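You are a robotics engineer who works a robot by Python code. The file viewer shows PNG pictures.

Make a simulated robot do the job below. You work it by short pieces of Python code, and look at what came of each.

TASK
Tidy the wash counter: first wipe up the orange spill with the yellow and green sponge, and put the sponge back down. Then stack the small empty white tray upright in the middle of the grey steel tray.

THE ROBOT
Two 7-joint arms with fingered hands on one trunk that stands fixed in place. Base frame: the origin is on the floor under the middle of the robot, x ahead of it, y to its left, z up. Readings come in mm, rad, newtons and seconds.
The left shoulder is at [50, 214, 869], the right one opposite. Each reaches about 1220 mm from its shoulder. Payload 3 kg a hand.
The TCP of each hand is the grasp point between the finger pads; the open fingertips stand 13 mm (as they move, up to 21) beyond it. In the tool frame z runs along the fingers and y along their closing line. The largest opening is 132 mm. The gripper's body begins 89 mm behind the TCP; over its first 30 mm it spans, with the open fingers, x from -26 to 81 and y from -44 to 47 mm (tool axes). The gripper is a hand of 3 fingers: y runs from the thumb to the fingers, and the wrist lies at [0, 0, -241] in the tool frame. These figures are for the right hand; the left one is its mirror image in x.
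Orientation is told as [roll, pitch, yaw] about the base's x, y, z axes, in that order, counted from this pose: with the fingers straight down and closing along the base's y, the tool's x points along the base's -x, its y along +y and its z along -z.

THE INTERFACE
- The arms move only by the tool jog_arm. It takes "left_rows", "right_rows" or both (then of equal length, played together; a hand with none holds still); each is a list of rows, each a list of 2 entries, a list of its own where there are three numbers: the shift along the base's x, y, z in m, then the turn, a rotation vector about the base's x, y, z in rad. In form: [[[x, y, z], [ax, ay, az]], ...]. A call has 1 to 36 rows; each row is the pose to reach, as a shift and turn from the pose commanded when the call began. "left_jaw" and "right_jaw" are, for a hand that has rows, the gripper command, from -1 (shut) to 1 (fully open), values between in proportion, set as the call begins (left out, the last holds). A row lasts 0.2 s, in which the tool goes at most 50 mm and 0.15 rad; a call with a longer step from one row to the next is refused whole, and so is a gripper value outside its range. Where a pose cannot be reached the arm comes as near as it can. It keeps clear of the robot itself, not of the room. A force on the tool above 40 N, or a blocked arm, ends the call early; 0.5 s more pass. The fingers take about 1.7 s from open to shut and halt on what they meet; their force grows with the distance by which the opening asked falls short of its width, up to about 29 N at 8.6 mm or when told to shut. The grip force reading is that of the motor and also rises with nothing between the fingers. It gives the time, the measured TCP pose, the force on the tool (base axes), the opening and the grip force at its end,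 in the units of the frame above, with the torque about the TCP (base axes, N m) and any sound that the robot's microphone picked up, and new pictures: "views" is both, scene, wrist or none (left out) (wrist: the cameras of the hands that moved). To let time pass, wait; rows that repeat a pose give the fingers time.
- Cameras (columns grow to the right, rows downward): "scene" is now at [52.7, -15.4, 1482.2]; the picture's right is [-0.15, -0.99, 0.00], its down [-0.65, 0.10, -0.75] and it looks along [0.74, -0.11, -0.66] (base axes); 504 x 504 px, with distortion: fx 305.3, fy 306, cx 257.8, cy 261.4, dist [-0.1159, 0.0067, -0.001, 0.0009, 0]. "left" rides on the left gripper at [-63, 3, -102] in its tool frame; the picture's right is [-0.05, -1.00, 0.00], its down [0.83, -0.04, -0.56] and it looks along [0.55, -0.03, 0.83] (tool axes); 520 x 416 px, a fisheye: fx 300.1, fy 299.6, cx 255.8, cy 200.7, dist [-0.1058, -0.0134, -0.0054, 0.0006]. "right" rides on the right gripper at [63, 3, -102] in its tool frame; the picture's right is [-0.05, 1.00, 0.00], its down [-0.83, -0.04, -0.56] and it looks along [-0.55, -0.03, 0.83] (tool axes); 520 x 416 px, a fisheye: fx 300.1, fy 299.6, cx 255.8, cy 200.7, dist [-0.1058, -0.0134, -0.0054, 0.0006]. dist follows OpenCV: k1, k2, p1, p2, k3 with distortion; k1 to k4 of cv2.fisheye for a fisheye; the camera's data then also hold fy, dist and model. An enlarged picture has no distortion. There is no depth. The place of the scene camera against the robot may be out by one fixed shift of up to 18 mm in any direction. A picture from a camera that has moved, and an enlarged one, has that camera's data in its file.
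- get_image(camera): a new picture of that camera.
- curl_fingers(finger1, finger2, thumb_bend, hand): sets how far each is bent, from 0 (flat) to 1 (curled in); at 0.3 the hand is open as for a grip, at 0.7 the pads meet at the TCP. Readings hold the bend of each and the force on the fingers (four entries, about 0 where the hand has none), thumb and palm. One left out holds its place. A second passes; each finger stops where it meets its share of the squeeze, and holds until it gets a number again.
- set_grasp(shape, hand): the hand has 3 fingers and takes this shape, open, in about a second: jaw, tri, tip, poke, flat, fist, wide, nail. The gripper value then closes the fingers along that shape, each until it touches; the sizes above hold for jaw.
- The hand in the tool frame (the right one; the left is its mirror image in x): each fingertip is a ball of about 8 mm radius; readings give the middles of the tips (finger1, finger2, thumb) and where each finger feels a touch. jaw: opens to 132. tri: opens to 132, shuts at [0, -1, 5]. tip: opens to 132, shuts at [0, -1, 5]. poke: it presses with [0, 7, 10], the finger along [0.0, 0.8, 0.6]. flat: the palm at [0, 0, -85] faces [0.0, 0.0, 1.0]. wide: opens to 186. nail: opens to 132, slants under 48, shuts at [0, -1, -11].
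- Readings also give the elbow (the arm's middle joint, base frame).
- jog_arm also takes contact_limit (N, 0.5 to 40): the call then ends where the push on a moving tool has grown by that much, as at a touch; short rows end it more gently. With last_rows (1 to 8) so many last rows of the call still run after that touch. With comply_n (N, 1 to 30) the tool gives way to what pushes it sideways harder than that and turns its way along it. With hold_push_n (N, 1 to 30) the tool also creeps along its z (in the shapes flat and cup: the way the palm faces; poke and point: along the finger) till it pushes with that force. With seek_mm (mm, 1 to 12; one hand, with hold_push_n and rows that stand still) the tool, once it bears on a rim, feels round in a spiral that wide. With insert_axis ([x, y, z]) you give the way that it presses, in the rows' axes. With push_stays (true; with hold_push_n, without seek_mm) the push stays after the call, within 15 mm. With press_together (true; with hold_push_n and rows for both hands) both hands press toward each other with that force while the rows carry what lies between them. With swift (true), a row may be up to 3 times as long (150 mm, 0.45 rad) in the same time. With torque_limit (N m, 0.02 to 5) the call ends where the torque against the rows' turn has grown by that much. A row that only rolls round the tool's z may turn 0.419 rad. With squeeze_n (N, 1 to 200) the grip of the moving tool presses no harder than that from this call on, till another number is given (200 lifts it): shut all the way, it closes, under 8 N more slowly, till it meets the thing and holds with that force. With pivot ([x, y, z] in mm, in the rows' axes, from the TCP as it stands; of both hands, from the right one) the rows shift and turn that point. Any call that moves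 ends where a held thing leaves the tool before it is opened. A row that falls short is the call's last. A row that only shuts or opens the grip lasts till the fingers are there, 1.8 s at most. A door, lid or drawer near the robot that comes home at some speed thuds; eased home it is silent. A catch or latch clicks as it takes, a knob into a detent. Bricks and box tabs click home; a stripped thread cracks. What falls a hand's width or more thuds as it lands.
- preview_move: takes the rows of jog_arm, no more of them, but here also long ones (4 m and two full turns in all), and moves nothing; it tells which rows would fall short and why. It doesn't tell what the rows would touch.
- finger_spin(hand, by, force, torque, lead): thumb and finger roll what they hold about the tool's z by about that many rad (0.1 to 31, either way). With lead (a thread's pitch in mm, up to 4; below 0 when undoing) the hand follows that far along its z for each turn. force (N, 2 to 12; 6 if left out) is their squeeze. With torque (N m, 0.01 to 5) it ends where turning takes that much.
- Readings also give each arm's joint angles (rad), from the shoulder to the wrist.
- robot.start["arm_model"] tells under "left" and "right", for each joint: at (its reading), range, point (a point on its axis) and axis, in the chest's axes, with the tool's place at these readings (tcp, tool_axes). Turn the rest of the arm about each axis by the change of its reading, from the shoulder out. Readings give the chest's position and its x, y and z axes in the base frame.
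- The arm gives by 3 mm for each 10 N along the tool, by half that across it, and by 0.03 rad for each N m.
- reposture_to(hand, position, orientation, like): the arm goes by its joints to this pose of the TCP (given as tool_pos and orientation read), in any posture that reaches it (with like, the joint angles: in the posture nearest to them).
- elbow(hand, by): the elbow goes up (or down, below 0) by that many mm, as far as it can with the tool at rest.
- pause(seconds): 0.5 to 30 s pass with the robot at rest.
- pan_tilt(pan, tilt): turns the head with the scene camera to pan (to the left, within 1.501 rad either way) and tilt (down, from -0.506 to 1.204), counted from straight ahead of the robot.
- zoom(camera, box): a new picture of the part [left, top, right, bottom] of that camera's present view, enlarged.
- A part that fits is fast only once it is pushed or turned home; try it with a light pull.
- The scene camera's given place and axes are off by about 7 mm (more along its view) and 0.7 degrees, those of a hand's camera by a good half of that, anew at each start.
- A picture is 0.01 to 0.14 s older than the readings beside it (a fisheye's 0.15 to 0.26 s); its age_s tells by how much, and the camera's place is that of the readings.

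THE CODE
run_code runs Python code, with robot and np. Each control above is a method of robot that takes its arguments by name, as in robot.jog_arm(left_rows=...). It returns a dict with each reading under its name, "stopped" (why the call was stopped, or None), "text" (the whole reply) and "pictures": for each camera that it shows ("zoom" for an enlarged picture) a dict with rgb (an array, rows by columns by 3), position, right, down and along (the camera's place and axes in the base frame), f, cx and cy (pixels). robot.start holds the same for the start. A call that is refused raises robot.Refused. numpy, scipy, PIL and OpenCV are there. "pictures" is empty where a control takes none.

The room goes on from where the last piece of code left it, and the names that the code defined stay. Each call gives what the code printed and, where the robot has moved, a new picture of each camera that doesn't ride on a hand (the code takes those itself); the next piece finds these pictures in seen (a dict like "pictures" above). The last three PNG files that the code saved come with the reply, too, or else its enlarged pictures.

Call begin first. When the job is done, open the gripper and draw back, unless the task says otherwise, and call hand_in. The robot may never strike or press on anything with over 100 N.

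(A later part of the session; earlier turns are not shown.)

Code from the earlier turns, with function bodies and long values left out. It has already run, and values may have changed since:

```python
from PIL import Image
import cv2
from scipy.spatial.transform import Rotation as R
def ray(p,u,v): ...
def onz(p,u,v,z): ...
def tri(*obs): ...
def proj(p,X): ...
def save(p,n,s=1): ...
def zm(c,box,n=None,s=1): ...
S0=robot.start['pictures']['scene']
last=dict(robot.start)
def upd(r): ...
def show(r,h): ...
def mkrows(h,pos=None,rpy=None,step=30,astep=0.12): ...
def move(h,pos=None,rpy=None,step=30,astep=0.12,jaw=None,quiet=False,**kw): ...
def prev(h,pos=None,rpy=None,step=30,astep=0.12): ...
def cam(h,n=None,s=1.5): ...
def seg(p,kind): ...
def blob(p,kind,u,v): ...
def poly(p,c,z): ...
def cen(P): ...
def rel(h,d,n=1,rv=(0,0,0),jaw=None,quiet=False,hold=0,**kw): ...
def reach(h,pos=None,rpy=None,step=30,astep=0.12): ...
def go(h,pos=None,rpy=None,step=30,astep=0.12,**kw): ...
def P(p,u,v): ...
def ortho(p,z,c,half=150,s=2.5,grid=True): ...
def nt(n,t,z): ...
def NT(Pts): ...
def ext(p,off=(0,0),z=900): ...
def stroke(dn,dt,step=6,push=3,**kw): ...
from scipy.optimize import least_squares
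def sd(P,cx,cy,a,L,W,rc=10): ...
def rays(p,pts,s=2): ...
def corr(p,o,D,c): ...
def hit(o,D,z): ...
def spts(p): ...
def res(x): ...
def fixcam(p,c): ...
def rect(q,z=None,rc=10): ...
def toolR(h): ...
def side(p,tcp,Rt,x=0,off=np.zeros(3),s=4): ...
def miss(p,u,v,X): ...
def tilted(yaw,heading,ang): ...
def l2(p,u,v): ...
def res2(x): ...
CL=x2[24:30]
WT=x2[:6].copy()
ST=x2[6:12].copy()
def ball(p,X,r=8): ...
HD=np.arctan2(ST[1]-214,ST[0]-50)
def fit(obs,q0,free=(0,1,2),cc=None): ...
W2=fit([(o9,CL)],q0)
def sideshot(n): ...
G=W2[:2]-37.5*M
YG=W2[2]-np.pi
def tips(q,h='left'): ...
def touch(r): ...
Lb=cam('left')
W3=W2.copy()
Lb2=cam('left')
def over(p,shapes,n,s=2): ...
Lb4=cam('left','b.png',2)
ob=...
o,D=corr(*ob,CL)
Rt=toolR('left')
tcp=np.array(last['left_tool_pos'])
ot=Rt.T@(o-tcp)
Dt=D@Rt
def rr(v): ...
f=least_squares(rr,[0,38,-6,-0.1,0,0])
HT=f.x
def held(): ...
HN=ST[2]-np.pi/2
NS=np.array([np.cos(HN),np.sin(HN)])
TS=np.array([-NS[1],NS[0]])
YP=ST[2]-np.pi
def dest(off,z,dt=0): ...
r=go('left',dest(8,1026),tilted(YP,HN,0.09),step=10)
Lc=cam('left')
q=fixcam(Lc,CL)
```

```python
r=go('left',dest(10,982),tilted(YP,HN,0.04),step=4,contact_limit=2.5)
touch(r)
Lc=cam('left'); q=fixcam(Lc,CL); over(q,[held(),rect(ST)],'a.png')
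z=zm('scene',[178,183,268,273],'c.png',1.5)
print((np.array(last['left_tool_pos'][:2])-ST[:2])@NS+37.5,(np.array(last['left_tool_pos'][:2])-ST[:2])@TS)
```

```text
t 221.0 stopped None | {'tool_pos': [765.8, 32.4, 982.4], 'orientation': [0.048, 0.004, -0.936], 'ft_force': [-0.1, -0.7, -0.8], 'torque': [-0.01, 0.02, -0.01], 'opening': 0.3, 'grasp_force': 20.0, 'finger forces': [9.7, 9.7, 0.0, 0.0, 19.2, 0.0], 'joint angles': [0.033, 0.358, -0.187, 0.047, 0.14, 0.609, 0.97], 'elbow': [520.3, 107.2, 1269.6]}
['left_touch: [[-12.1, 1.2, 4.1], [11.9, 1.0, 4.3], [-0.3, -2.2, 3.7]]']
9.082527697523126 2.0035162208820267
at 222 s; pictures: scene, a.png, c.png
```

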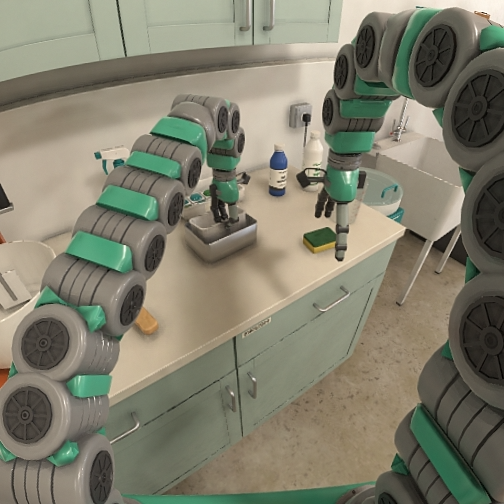

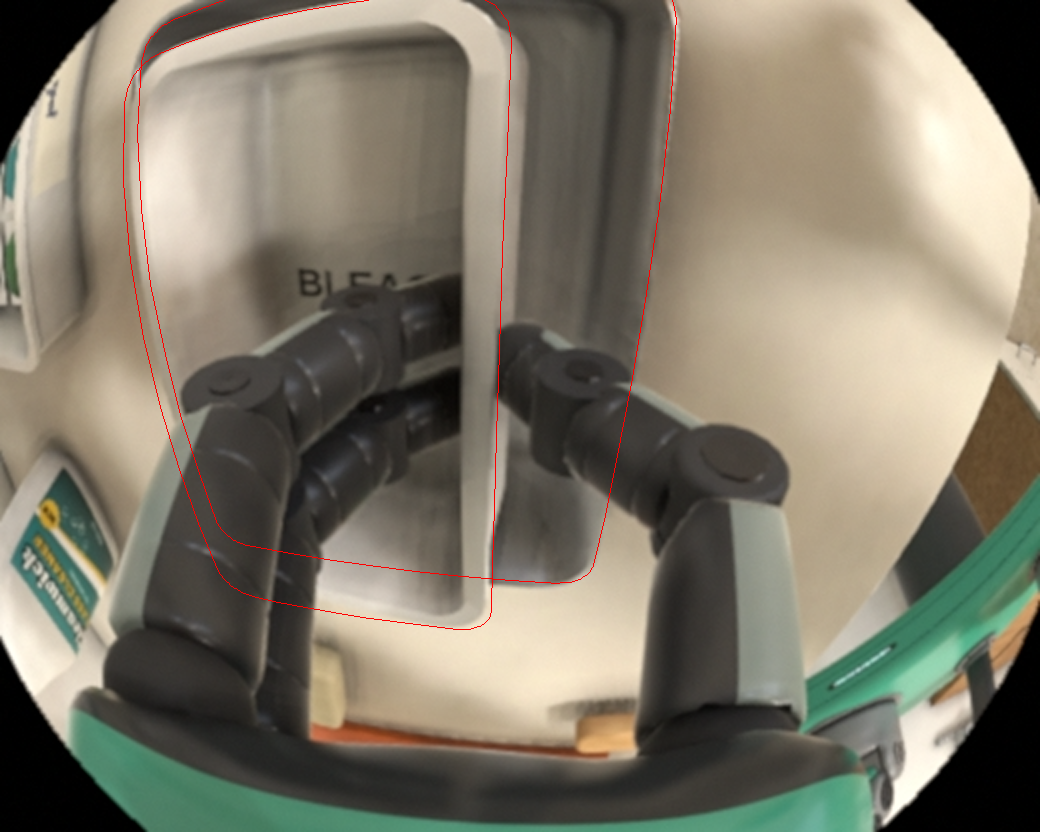

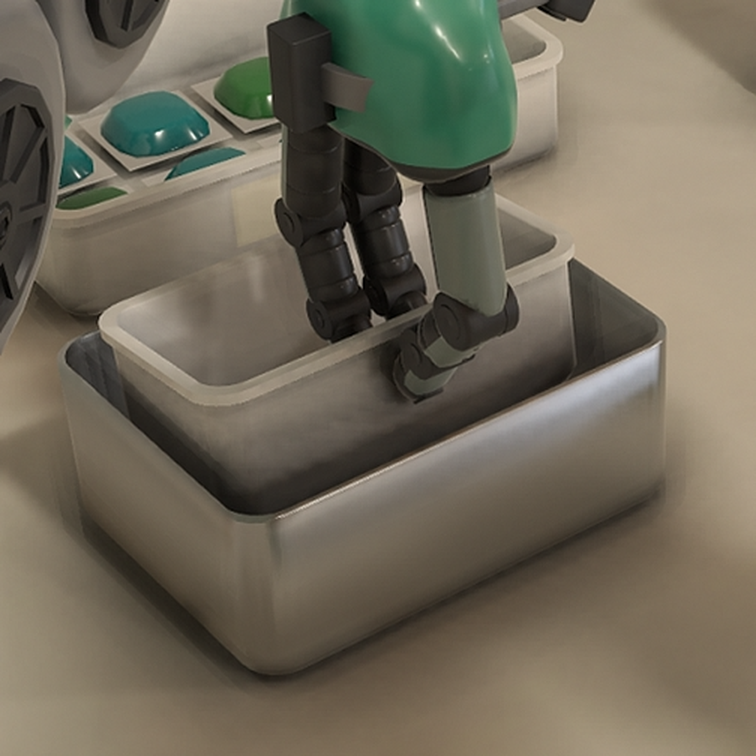

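```python
def rep():
    p=np.array(last['left_tool_pos']); print('off',round((p[:2]-ST[:2])@NS+37.5,1),'dt',round((p[:2]-ST[:2])@TS,1),'z',p[2])
r=go('left',dest(11,957),tilted(YP,HN,0.0),step=3,contact_limit=2.5)
touch(r); rep()
Lc=cam('left'); q=fixcam(Lc,CL); over(q,[rect(ST)],'a.png')
z=zm('scene',[178,183,268,273],'c.png',1.5)
```

```text
t 223.8 stopped None | {'tool_pos': [770.0, 32.5, 956.6], 'orientation': [-0.001, -0.003, -0.938], 'ft_force': [0.2, 0.1, -1.1], 'torque': [0.03, 0.0, -0.04], 'opening': 0.3, 'grasp_force': 20.0, 'finger forces': [9.5, 9.7, 0.0, 0.1, 19.1, 0.0], 'joint angles': [0.03, 0.374, -0.175, 0.044, 0.157, 0.606, 0.958], 'elbow': [535.0, 112.1, 1253.9]}
['left_touch: [[-12.5, 1.4, 3.7], [11.2, 1.0, 4.6], [0.1, -2.3, 4.1]]']
off 12.5 dt -0.4 z 956.6
at 224 s; pictures: scene, a.png, c.png
```

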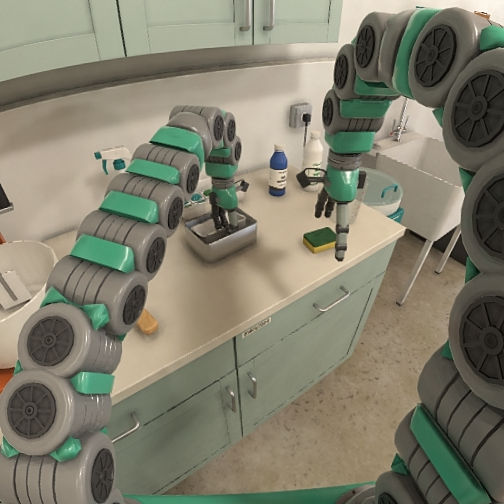

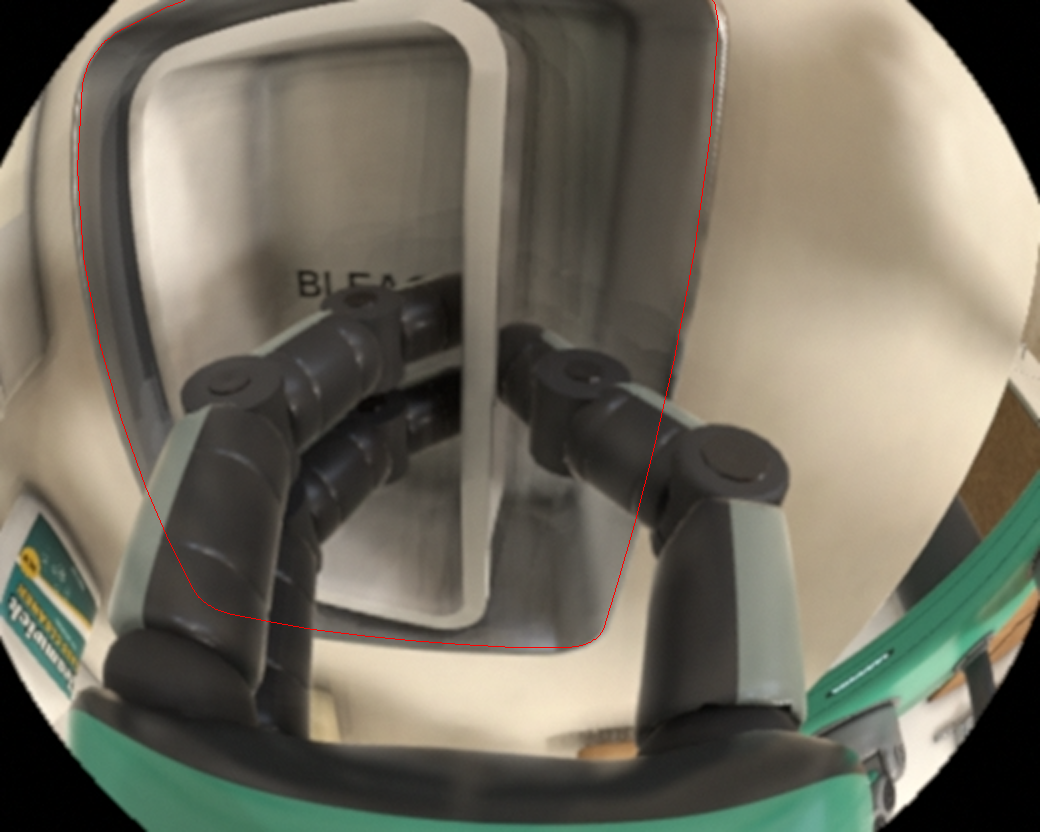

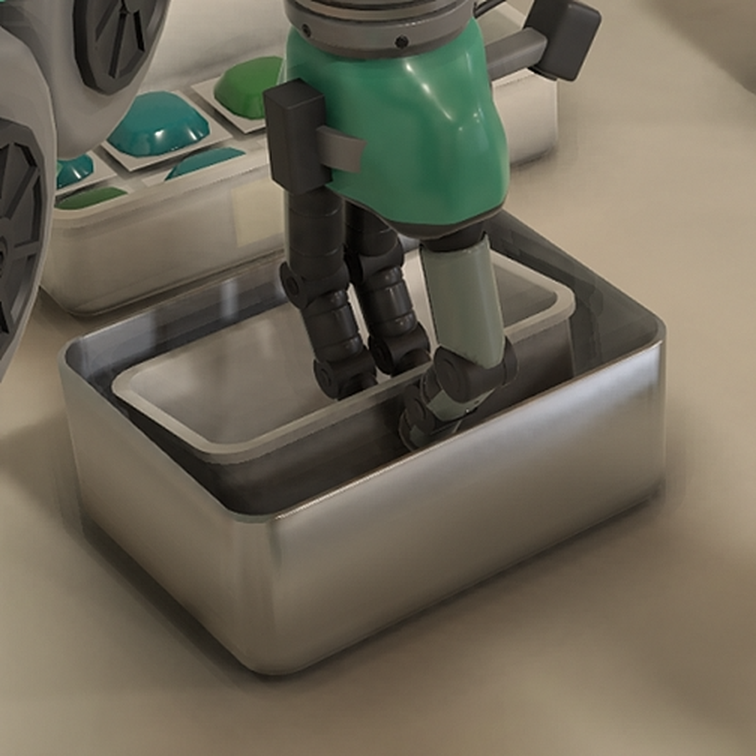

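```python
for i in range(8):
    d=NS*(0.5 if i<4 else 0)
    r=rel('left',[d[0],d[1],-2.0],1,hold=3,quiet=True); rep()
    print('   ',r['left_mean force'],r['left_torque'],r['left_finger forces'],[l for l in r['text'].split('\n') if 'touch' in l])
    if r['left_mean force'][2]>2.0 or r['left_tool_pos'][2]<943.5: break
Lc=cam('left'); q=fixcam(Lc,CL); over(q,[rect(ST)],'a.png')
z=zm('scene',[178,183,268,273],'c.png',1.5)
```

```text
off 12.5 dt -1.8 z 953.9
    [-0.07, -0.4, -0.07] [0.01, 0.02, -0.02] [9.5, 9.9, 0.0, 0.1, 19.5, 0.0] ['left_touch: [[-12.7, 1.2, 4.3], [11.1, 1.1, 4.5], [0.0, -1.8, 3.9]]']
off 11.6 dt -0.5 z 952.3
    [0.2, 0.07, 0.11] [0.02, -0.03, 0.03] [9.5, 10.0, 0.0, 0.0, 19.6, 0.1] ['left_touch: [[-12.1, 1.3, 5.0], [10.2, 0.8, 5.2], [0.5, -1.8, 3.9]]']
off 10.9 dt -1.9 z 951.9
    [-0.14, -0.06, 0.67] [0.01, -0.01, 0.0] [9.5, 10.1, 0.0, 0.0, 20.0, 0.0] ['left_touch: [[-11.9, 0.9, 4.4], [11.1, 1.3, 4.8], [-0.1, -1.7, 4.4]]']
off 13.0 dt -0.5 z 949.8
    [0.68, 0.24, 2.05] [-0.04, 0.05, 0.01] [9.5, 10.3, 0.1, 0.0, 21.9, 0.0] ['left_touch: [[-12.1, 1.5, 5.1], [10.3, 0.6, 5.1], [-0.2, -2.0, 3.8]]']
at 229 s; pictures: scene, a.png, c.png
```

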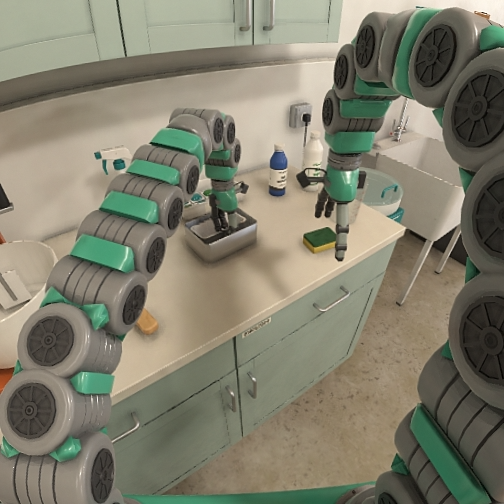

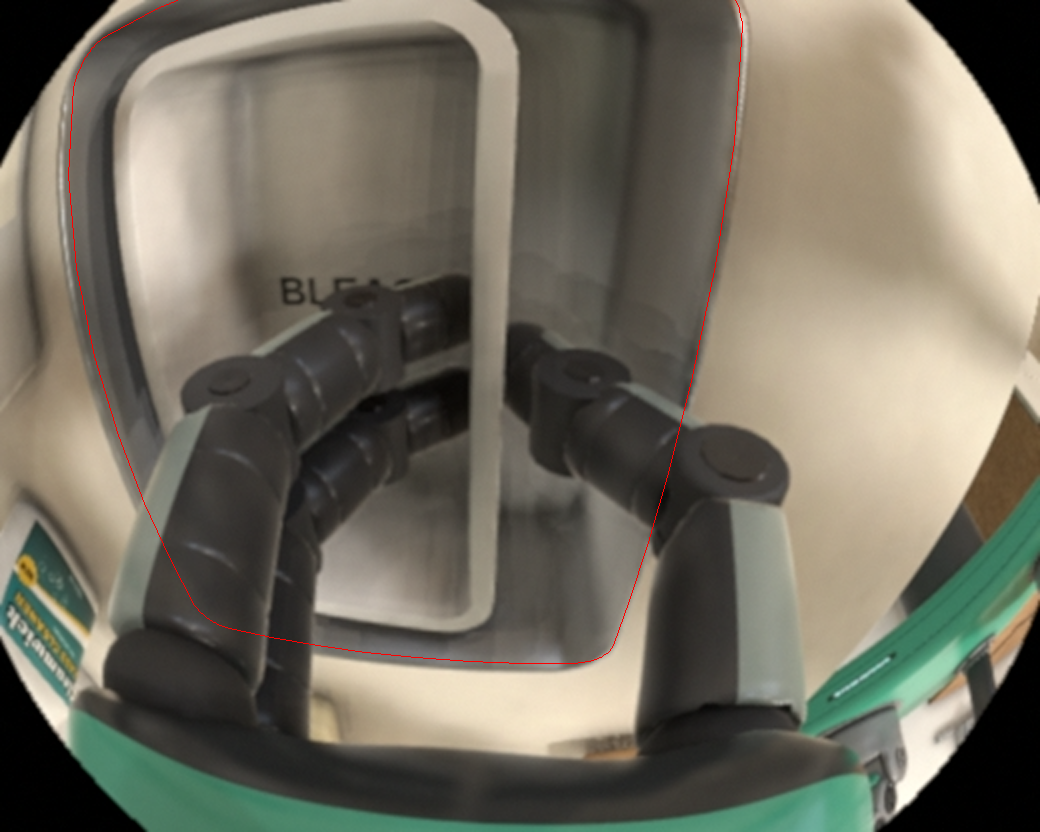

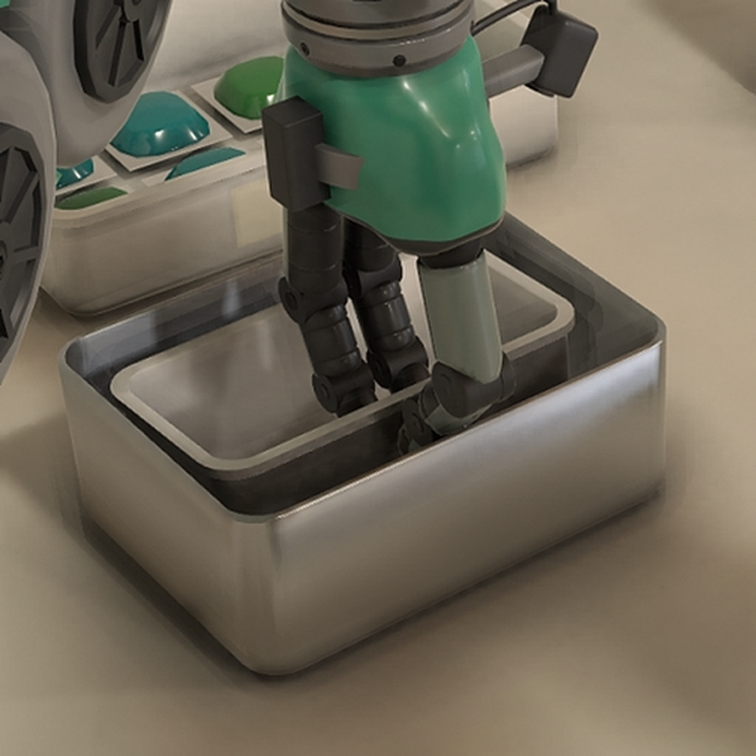

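```python
d=NS*1.5
r=rel('left',[d[0],d[1],-1.5],1,hold=3,quiet=True); rep()
print('   ',r['left_mean force'],r['left_torque'],r['left_finger forces'],[l for l in r['text'].split('\n') if 'touch' in l])
Lc=cam('left'); q=fixcam(Lc,CL); over(q,[rect(ST)],'b.png')
r=upd(robot.curl_fingers(hand='left',finger1=0.64,finger2=0.64)); r=upd(robot.pause(seconds=0.7)); show(r,'left'); touch(r); print(r['left_fingertips'],r['left_bend'],r['left_mean force'])
Lc=cam('left'); q=fixcam(Lc,CL); over(q,[rect(ST)],'a.png')
z=zm('scene',[178,183,268,273],'c.png',1.5)
```

```text
off 14.5 dt -0.0 z 948.6
    [0.69, 0.09, 1.29] [-0.02, -0.03, 0.0] [9.4, 10.5, 0.0, 0.0, 21.5, 0.0] ['left_touch: [[-12.5, 0.8, 5.3], [10.9, 0.9, 5.1], [0.1, -1.7, 4.3]]']
t 231.9 stopped None | {'tool_pos': [771.4, 34.1, 948.4], 'orientation': [-0.003, -0.003, -0.938], 'ft_force': [1.3, 0.2, 1.5], 'torque': [0.0, 0.06, 0.0], 'opening': 11.2, 'grasp_force': 0.9, 'finger forces': [0.0, 0.1, 0.0, 0.0, 1.2, 0.0], 'joint angles': [0.031, 0.374, -0.175, 0.049, 0.155, 0.599, 0.953], 'elbow': [534.5, 110.5, 1251.5]}
['left_touch: [-, -, [-0.2, -38.3, -22.0]]']
[[-11.5, 15.9, 5.6], [13.0, 15.7, 4.3], [-0.2, -6.8, 3.2]] [0.65, 0.65, 0.7] [0.75, 0.75, 0.32]
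at 232 s; pictures: scene, b.png, a.png, c.png
```

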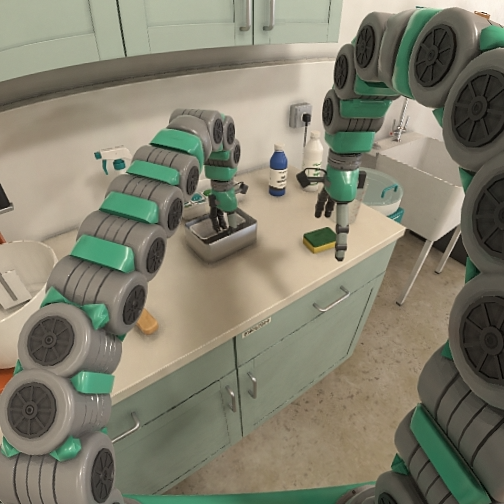

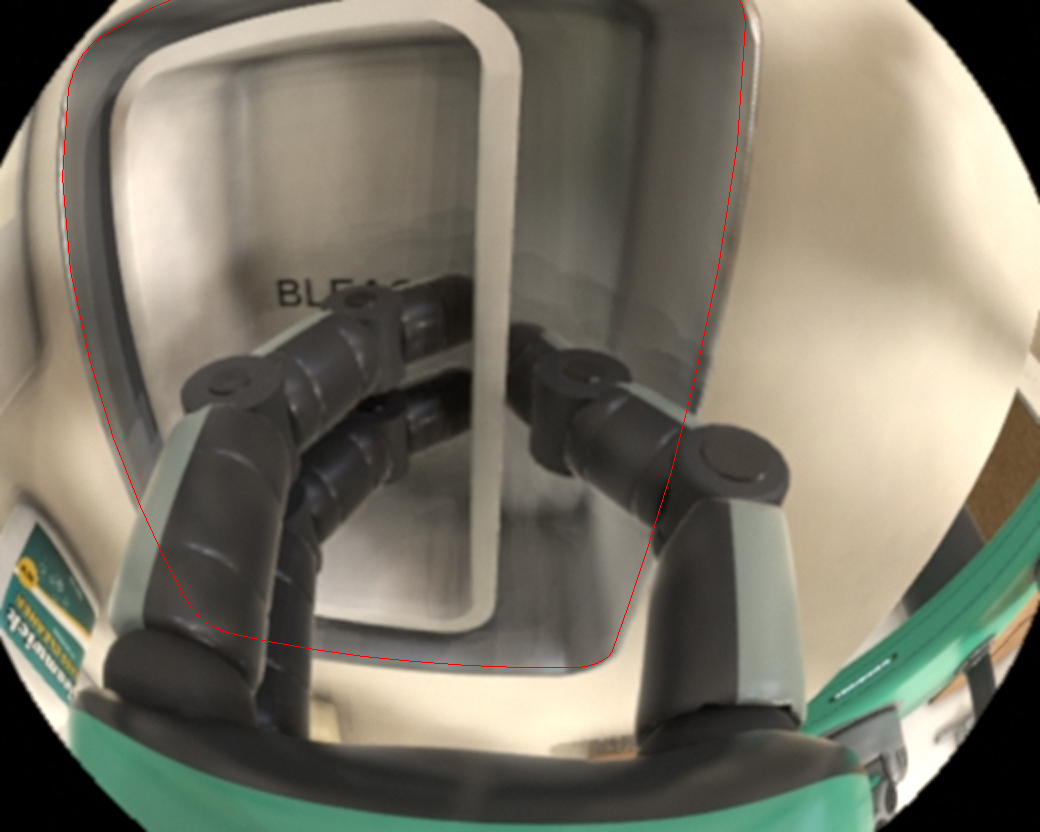

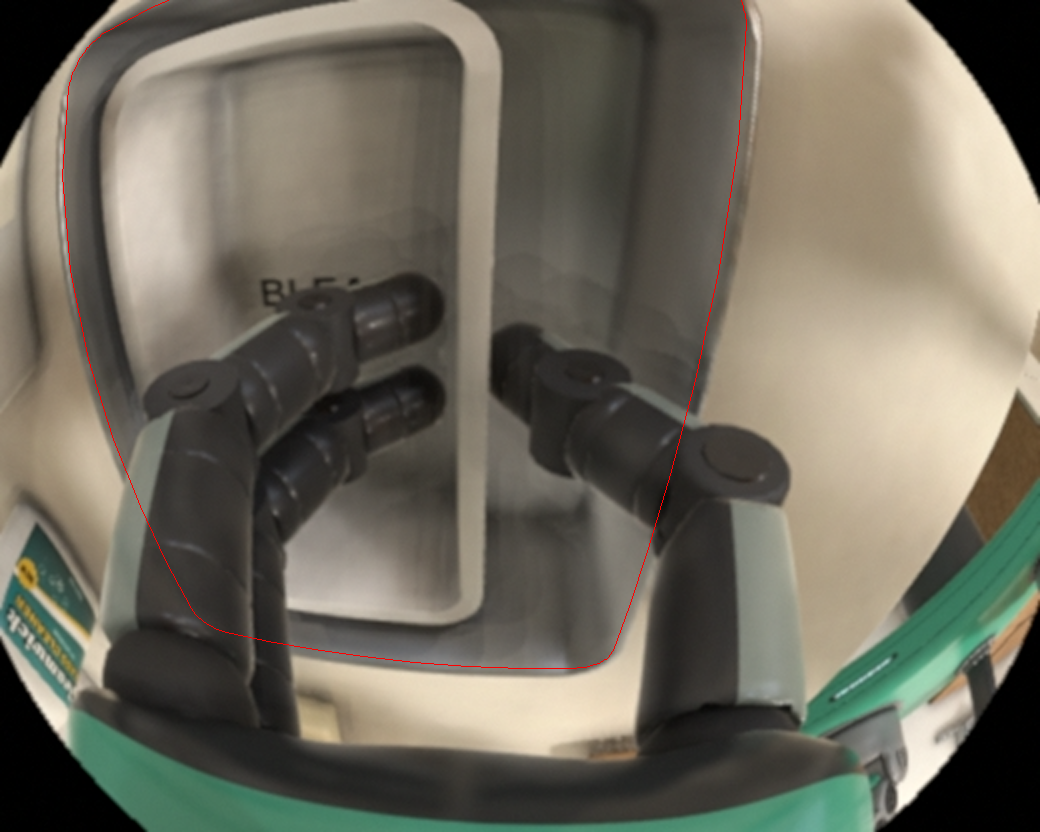

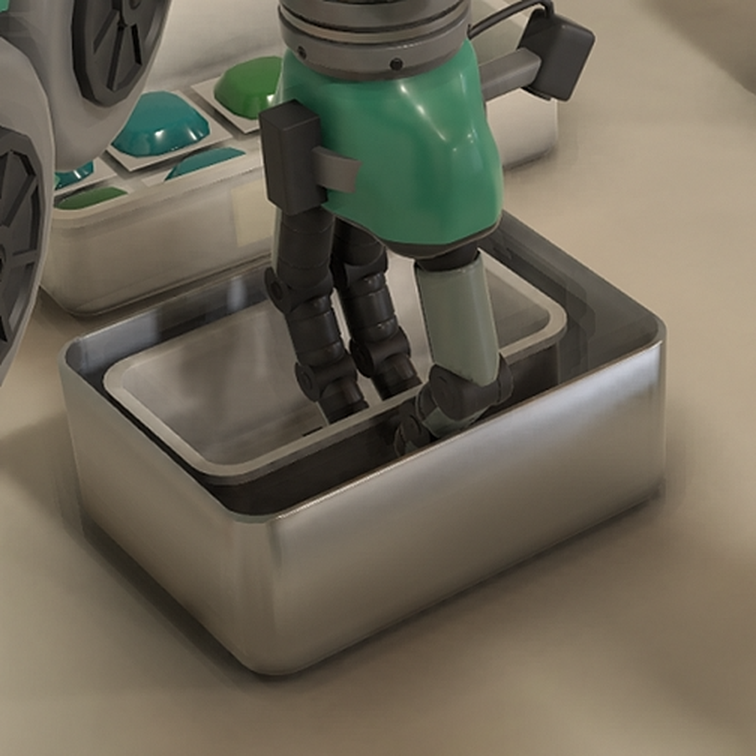

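```python
r=upd(robot.curl_fingers(hand='left',finger1=0.58,finger2=0.58))
way=[(-0.5,2.5),(-2,5),(-3.5,8),(-5,11),(-6,15),(-7,20),(-7,26),(-7,34),(-7,42)]
rows=[[[NS[0]*a/1000,NS[1]*a/1000,b/1000],[0,0,0]] for a,b in way]
r=upd(robot.jog_arm(left_rows=rows,contact_limit=4)); show(r,'left'); touch(r)
Ld=cam('left'); q=fixcam(Ld,CL); over(q,[rect(ST)],'a.png')
z=zm('scene',[178,183,268,273],'c.png',1.5)
```

```text
t 235.8 stopped None | {'tool_pos': [765.7, 28.6, 990.0], 'orientation': [-0.001, -0.003, -0.938], 'ft_force': [0.4, -0.1, 0.4], 'torque': [-0.01, 0.02, 0.0], 'opening': 24.0, 'grasp_force': 0.0, 'finger forces': [0.1, 0.0, 0.0, 0.0, 0.1, 0.1], 'joint angles': [-0.054, 0.37, -0.122, 0.028, 0.117, 0.635, 0.946], 'elbow': [524.6, 106.7, 1266.0]}
[]
at 236 s; pictures: scene, a.png, c.png
```

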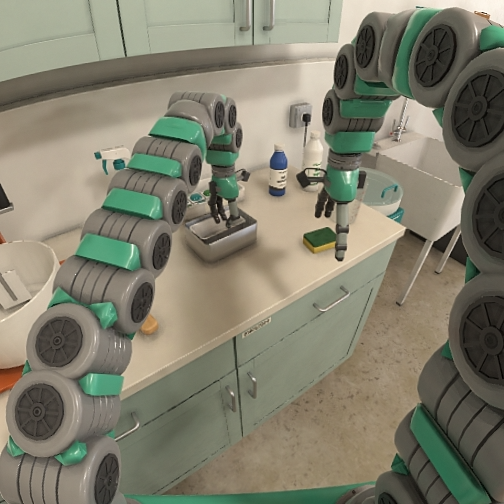

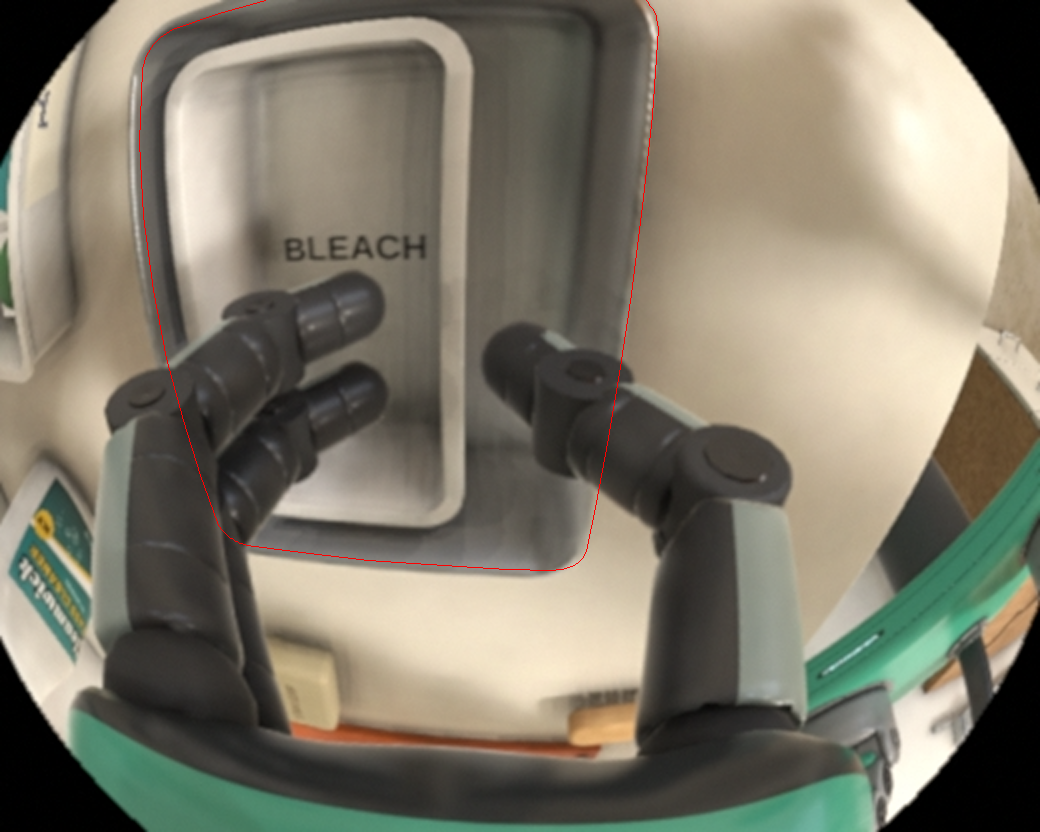

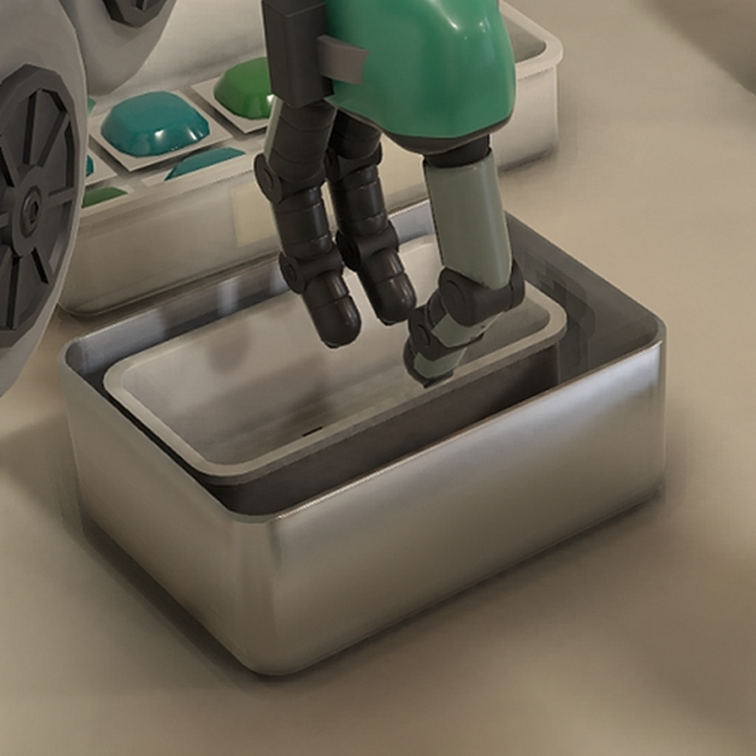

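```python
ow=rays(Ld,[(165,140),(171,230),(182,310),(230,43),(310,27),(390,17),(473,80),(469,200),(466,330),(464,480),(420,527),(340,522),(290,517)])
os_=rays(Ld,[(130,120),(134,220),(150,320),(657,60),(648,180),(632,300),(590,530),(520,575),(400,568),(290,556),(190,15)])
S2=ST.copy();S2[5]=966
S2=fit([(os_,CL)],S2)
q0=WT.copy();q0[:3]=ST[:3];q0[5]=953
W4=fit([(ow,CL)],q0)
print('offset n,t',(W4[:2]-S2[:2])@NS,(W4[:2]-S2[:2])@TS, 'vs ST',(W4[:2]-ST[:2])@NS,(W4[:2]-ST[:2])@TS,(S2[:2]-ST[:2])@NS)
r=rel('left',[0,0,0],1,jaw=0.06,hold=5,squeeze_n=200); r=upd(robot.pause(seconds=0.6)); print(r['left_fingertips'],r['left_opening'])
yf=np.mean([t[1] for t in r['left_fingertips'][:2]]); print(yf)
```

```text
fit [790.19  48.8 ] deg 126.1 [176.99 129.42 966.  ] rms 0.75
fit [803.72  60.1 ] deg 126.8 [156.63  84.8  953.  ] rms 0.72
offset n,t 17.597032916317588 1.0950228081174336 vs ST 18.54412177538294 1.8665268922382807 0.9470888590653508
t 238.2 stopped None | {'tool_pos': [765.8, 28.5, 990.1], 'orientation': [-0.001, -0.003, -0.938], 'ft_force': [-0.1, 0.6, 0.4], 'torque': [0.01, 0.0, -0.05], 'opening': 69.8, 'grasp_force': 0.1, 'finger forces': [0.1, 0.1, 0.0, 0.1, 0.1, 0.1], 'joint angles': [-0.054, 0.37, -0.122, 0.026, 0.117, 0.635, 0.946], 'elbow': [527.4, 106.4, 1267.5]}
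[[-11.8, 43.5, 4.7], [11.6, 42.9, 5.0], [0.2, -44.4, 4.4]] 69.8
43.2
at 239 s; pictures: scene
```

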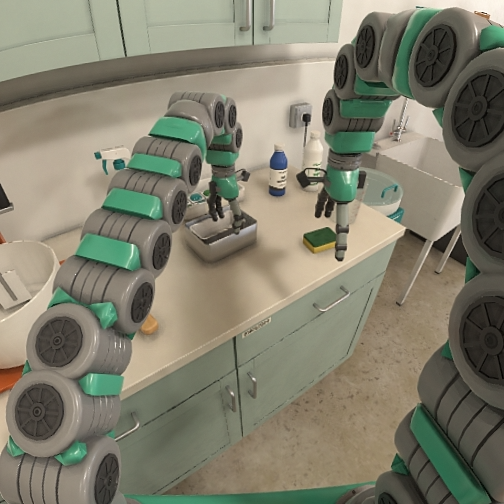

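```python
def at(n,z,t=1): return [*(ST[:2]+n*NS+t*TS),z]
r=go('left',at(-46,985),[0,0,YP],step=6)
r=go('left',at(-46,928),[0,0,YP],step=5,contact_limit=3); touch(r)
r=go('left',at(-65,928),[0,0,YP],step=2,contact_limit=4); touch(r)
print((np.array(last['left_tool_pos'][:2])-ST[:2])@NS)
Le=cam('left'); q=fixcam(Le,CL); W5=W4.copy(); W5[:3]=S2[:3]; over(q,[rect(S2),rect(W5)],'a.png')
z=zm('scene',[178,183,268,273],'c.png',1.5)
```

```text
t 239.8 stopped None | {'tool_pos': [751.9, 20.7, 983.5], 'orientation': [0.001, -0.005, -0.938], 'ft_force': [0.1, 0.0, 0.8], 'torque': [0.02, -0.04, -0.03], 'opening': 69.9, 'grasp_force': 0.0, 'finger forces': [0.0, 0.1, 0.1, 0.1, 0.0, 0.0], 'joint angles': [-0.059, 0.344, -0.129, 0.072, 0.138, 0.6, 0.949], 'elbow': [513.1, 98.7, 1281.0]}
t 242.7 stopped None | {'tool_pos': [753.3, 21.6, 929.7], 'orientation': [-0.011, 0.005, -0.938], 'ft_force': [0.2, -0.4, 0.7], 'torque': [-0.02, -0.01, 0.0], 'opening': 69.9, 'grasp_force': 0.0, 'finger forces': [0.0, 0.1, 0.0, 0.1, 0.0, 0.1], 'joint angles': [-0.059, 0.347, -0.136, 0.112, 0.141, 0.55, 0.937], 'elbow': [520.1, 93.9, 1257.2]}
[]
t 245.4 stopped None | {'tool_pos': [735.7, 9.2, 926.3], 'orientation': [0.009, 0.003, -0.938], 'ft_force': [0.9, 0.5, 0.5], 'torque': [0.01, -0.03, 0.0], 'opening': 69.9, 'grasp_force': 0.0, 'finger forces': [0.0, 0.1, 0.0, 0.0, 0.0, 0.1], 'joint angles': [-0.075, 0.323, -0.147, 0.15, 0.157, 0.517, 0.951], 'elbow': [499.5, 84.5, 1273.2]}
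[]
-66.41077403335828
at 246 s; pictures: scene, a.png, c.png
```

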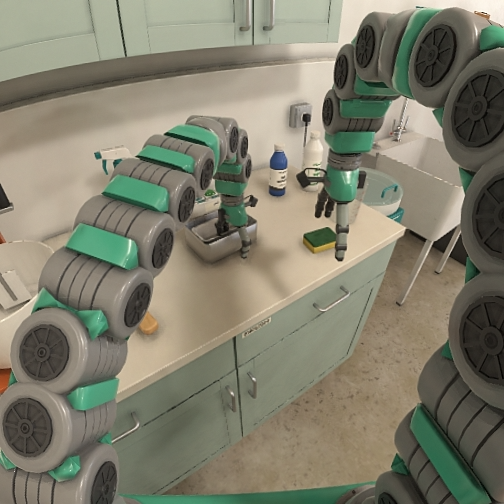

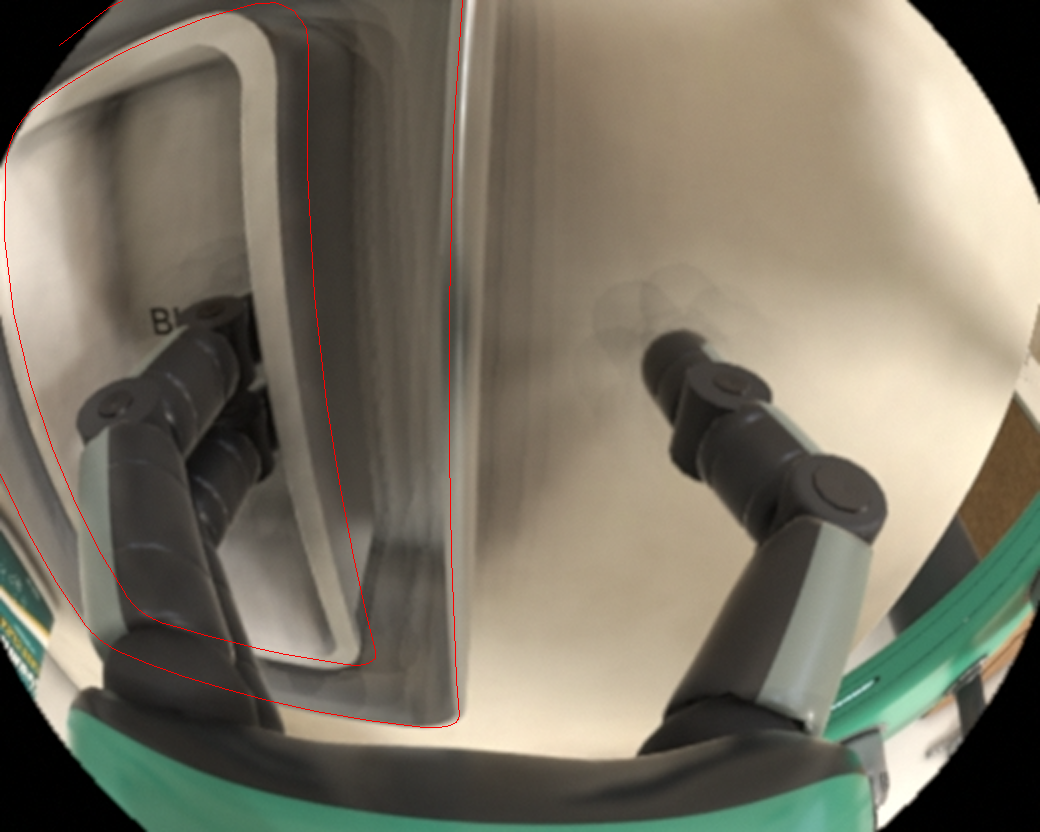

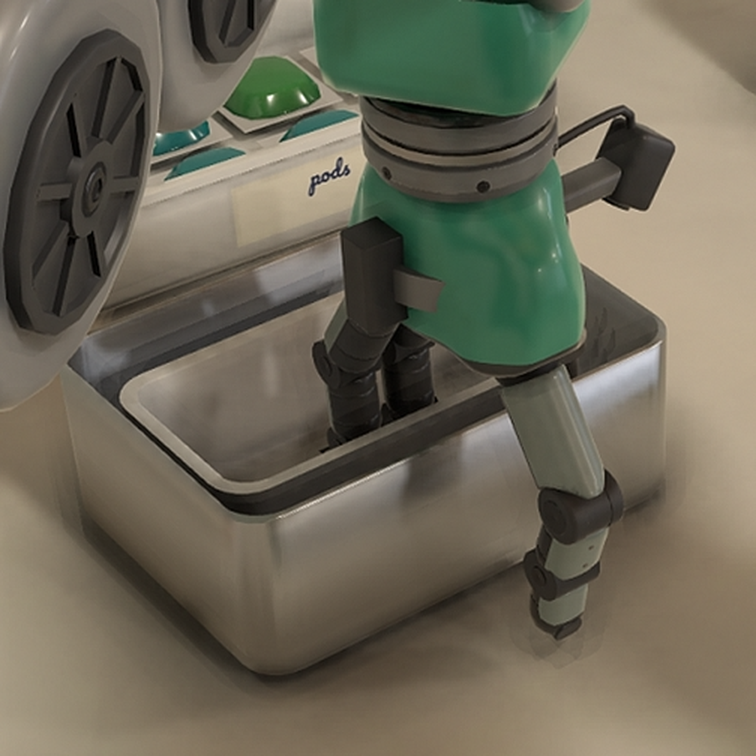

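```python
def nts(p,pts,z,c=CL):
    H=hit(*corr(*rays(p,pts),c),z)[:,:2]-ST[:2]; return np.c_[H@NS,H@TS]
a=nts(Le,[(276,100),(280,220),(297,380),(330,530),(358,630)],953); b=nts(Le,[(474,60),(467,250),(465,450),(467,680)],966)
print(a,b); rem=(a[:,0].mean()+42.4)-(b[:,0].mean()+65); print('remaining',rem)
if 1.5<rem<10:
    d=-NS*(rem-0.5); r=rel('left',[d[0],d[1],0],4,contact_limit=4)
Le=cam('left'); q=fixcam(Le,CL); over(q,[rect(S2),rect(W5)],'a.png')
```

```text
[[-36.81 -59.74]
 [-36.94 -40.73]
 [-36.78 -12.89]
 [-37.56  22.59]
 [-38.06  59.43]] [[-65.84 -63.84]
 [-65.91 -40.42]
 [-66.04 -10.76]
 [-65.97  57.26]]
remaining 6.106430843265315
t 247.0 stopped None | {'tool_pos': [731.6, 7.8, 928.2], 'orientation': [0.01, 0.001, -0.938], 'ft_force': [-0.4, -0.7, -0.4], 'torque': [0.01, 0.01, -0.03], 'opening': 69.9, 'grasp_force': 0.1, 'finger forces': [0.1, 0.1, 0.0, 0.1, 0.1, 0.1], 'joint angles': [-0.079, 0.318, -0.148, 0.157, 0.162, 0.511, 0.953], 'elbow': [497.3, 78.0, 1278.3]}
at 248 s; pictures: scene, a.png
```

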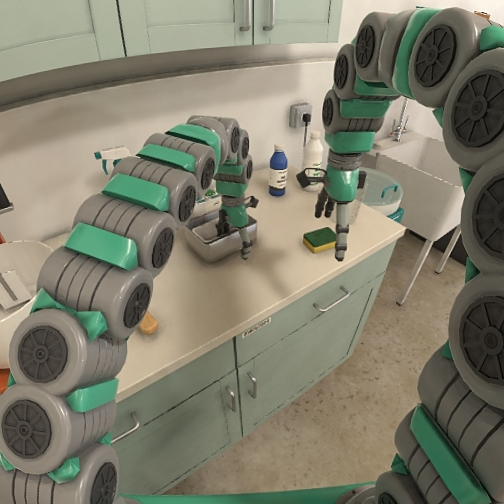

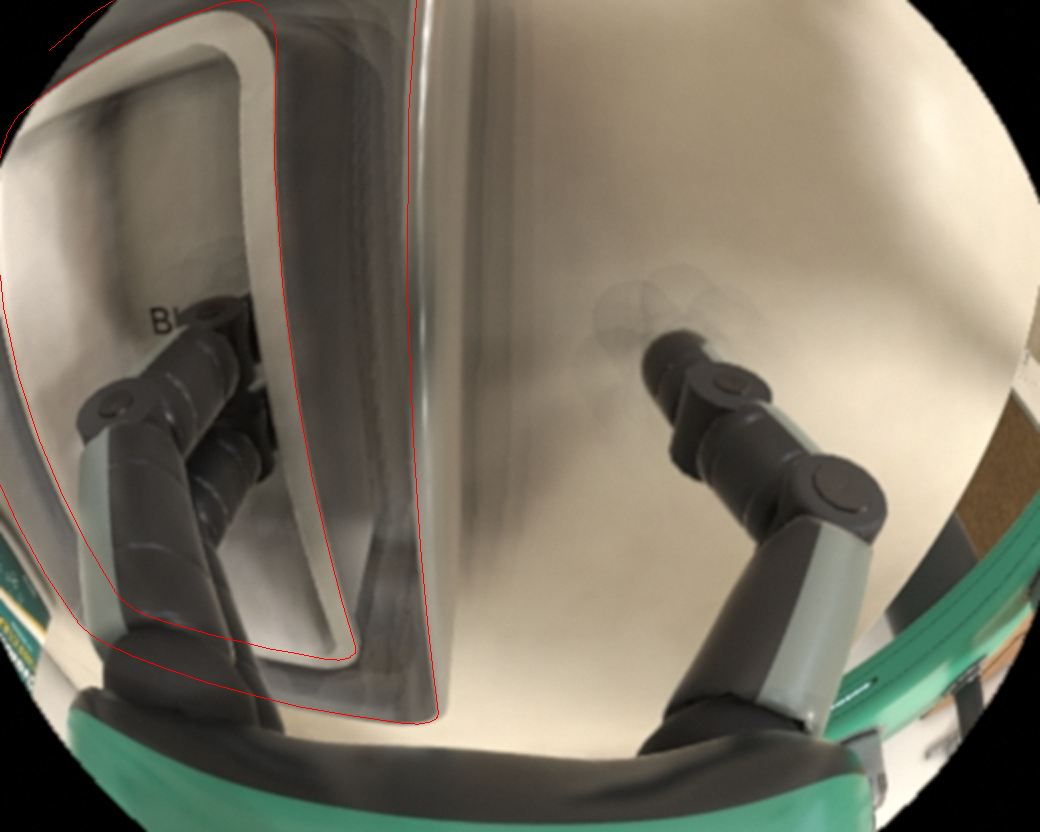

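```python
d=NS*10; r=rel('left',[d[0],d[1],0],3)
r=rel('left',[0,0,72],12,contact_limit=4); touch(r)
r=go('left',at(-40,1035,-20),tilted(YP,HD,0.06),step=12,jaw=1)
Lf=cam('left'); q=fixcam(Lf,CL); over(q,[rect(S2),rect(W5)],'a.png'); save(Lf,'b.png',2)
```

```text
t 248.5 stopped None | {'tool_pos': [739.8, 12.9, 926.0], 'orientation': [0.009, 0.003, -0.938], 'ft_force': [0.5, -0.2, -0.8], 'torque': [0.0, 0.0, 0.01], 'opening': 69.9, 'grasp_force': 0.1, 'finger forces': [0.0, 0.0, 0.1, 0.0, 0.0, 0.0], 'joint angles': [-0.072, 0.326, -0.145, 0.143, 0.152, 0.52, 0.948], 'elbow': [508.2, 85.3, 1269.1]}
t 251.9 stopped None | {'tool_pos': [740.1, 12.7, 998.3], 'orientation': [0.009, 0.003, -0.938], 'ft_force': [-0.2, 0.3, 0.0], 'torque': [-0.02, -0.01, 0.01], 'opening': 69.9, 'grasp_force': 0.0, 'finger forces': [0.0, 0.0, 0.1, 0.0, 0.0, 0.1], 'joint angles': [-0.077, 0.328, -0.131, 0.086, 0.138, 0.599, 0.962], 'elbow': [499.9, 91.9, 1299.0]}
[]
t 253.2 stopped None | {'tool_pos': [769.9, 8.8, 1037.2], 'orientation': [0.034, -0.043, -0.938], 'ft_force': [0.1, 0.7, 0.0], 'torque': [-0.03, 0.01, -0.01], 'opening': 132.2, 'grasp_force': 0.1, 'finger forces': [0.0, 0.1, 0.0, 0.0, 0.0, 0.0], 'joint angles': [-0.124, 0.375, -0.091, -0.016, 0.084, 0.672, 0.963], 'elbow': [520.1, 92.1, 1279.1]}
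at 254 s; pictures: scene, a.png, b.png
```

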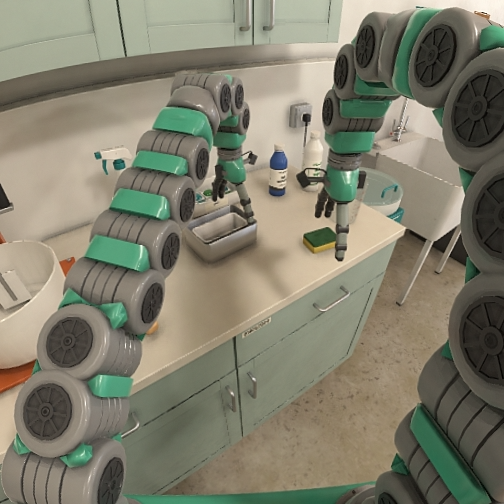

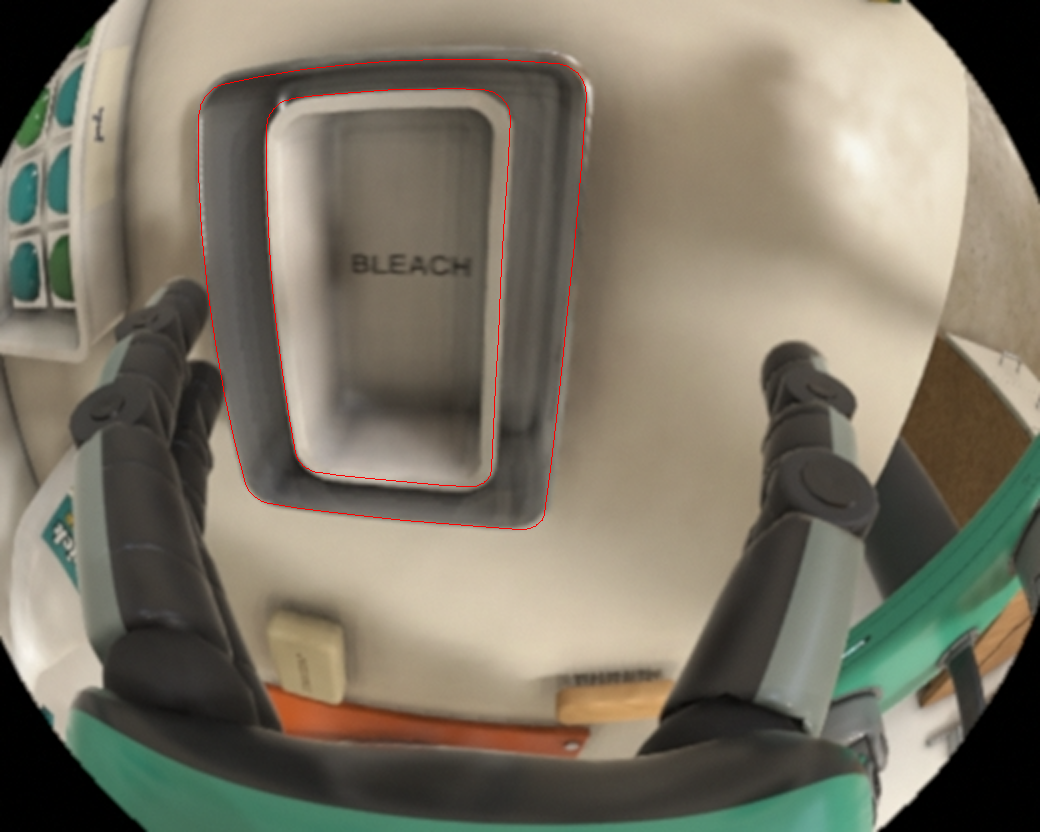

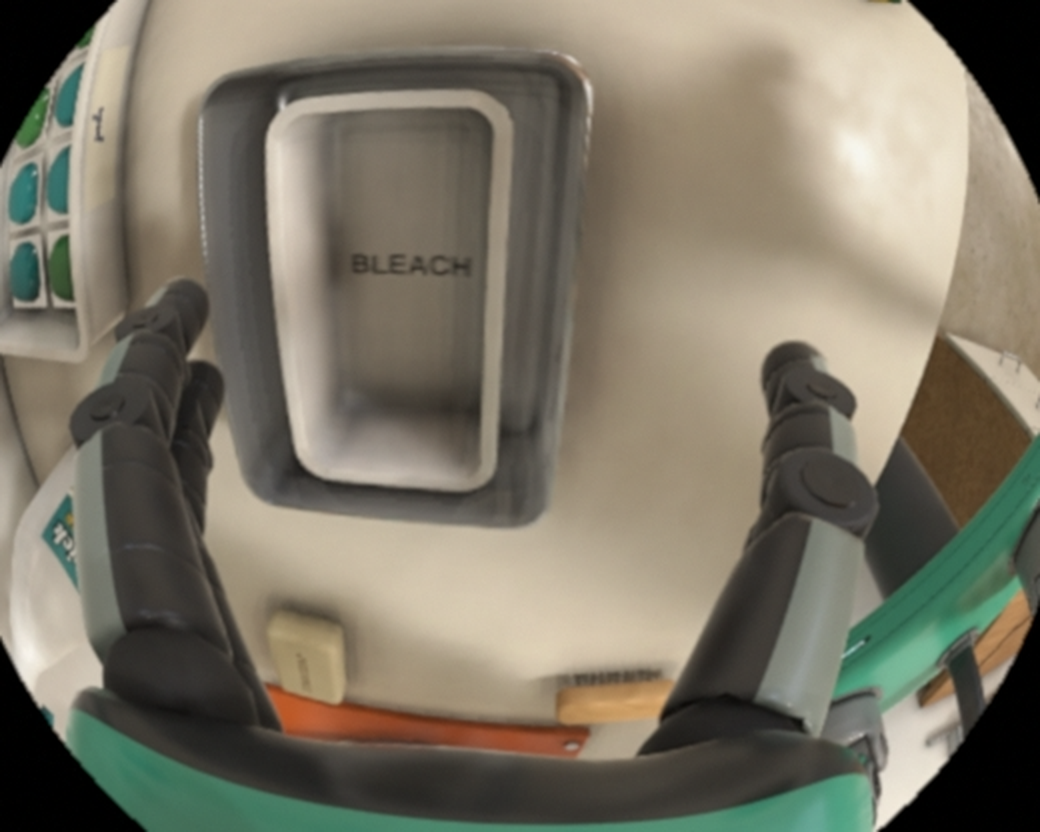

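```python
ow=rays(Lf,[(266,170),(272,280),(288,410),(330,95),(400,89),(460,89),(513,150),(507,280),(500,430),(350,484),(440,491)])
os_=rays(Lf,[(198,150),(204,260),(232,440),(290,61),(400,49),(520,50),(592,130),(578,300),(556,470),(320,514),(450,526)])
Wf=fit([(ow,CL)],W5); Sf=fit([(os_,CL)],S2); print('offset',(Wf[:2]-Sf[:2])@NS,(Wf[:2]-Sf[:2])@TS)
r=go('left',[640,110,1090],[0,0,np.radians(-50)])
r=go('left',[470,200,1165],[0,0,np.radians(-30)])
r=go('right',[455,-279,1175],[0,0,np.radians(-30)])
r=robot.pan_tilt(pan=-0.148,tilt=0.719)
r=upd(robot.pause(seconds=2))
Sn=robot.get_image(camera='scene')['pictures']['scene']
Image.fromarray(np.hstack([S0['rgb'],Sn['rgb']])).resize((1512,756),Image.LANCZOS).save('a.png')
zm('scene',[150,170,340,320],'b.png',2)
zm('scene',[225,205,325,295],'c.png',1.5)
None
```

```text
fit [788.57  48.94] deg 126.6 [156.63  84.8  953.  ] rms 0.87
fit [790.77  45.81] deg 126.3 [176.99 129.42 966.  ] rms 1.34
offset 0.07947416880577175 3.8328560871977486
t 255.5 stopped None | {'tool_pos': [638.0, 110.0, 1089.6], 'orientation': [0.005, -0.004, -0.875], 'ft_force': [0.6, 0.2, -0.1], 'torque': [0.01, -0.01, 0.01], 'opening': 132.2, 'grasp_force': 0.0, 'finger forces': [0.0, 0.0, 0.1, 0.0, 0.0, 0.0], 'joint angles': [-0.075, 0.18, -0.065, 0.23, 0.112, 0.557, 0.85], 'elbow': [389.5, 152.6, 1414.6]}
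t 257.3 stopped None | {'tool_pos': [469.5, 199.6, 1163.2], 'orientation': [0.003, -0.003, -0.522], 'ft_force': [0.2, -0.5, 0.4], 'torque': [0.01, 0.01, 0.01], 'opening': 132.2, 'grasp_force': 0.0, 'finger forces': [0.0, 0.1, 0.0, 0.0, 0.0, 0.0], 'joint angles': [0.068, 0.019, -0.068, 0.353, 0.134, 0.557, 1.004], 'elbow': [220.2, 187.3, 1484.5]}
t 259.7 stopped None | {'tool_pos': [456.0, -276.9, 1174.1], 'orientation': [0.005, 0.002, -0.521], 'ft_force': [-0.1, -0.9, -0.2], 'torque': [0.03, 0.02, -0.02], 'opening': 131.3, 'grasp_force': 0.0, 'finger forces': [0.0, 0.1, 0.0, 0.0, 0.1, 0.0], 'joint angles': [-0.206, -0.002, 0.223, 0.337, -0.452, 0.592, -0.942], 'elbow': [205.8, -303.0, 1479.0]}
at 263 s; pictures: scene, a.png, b.png, c.png
```

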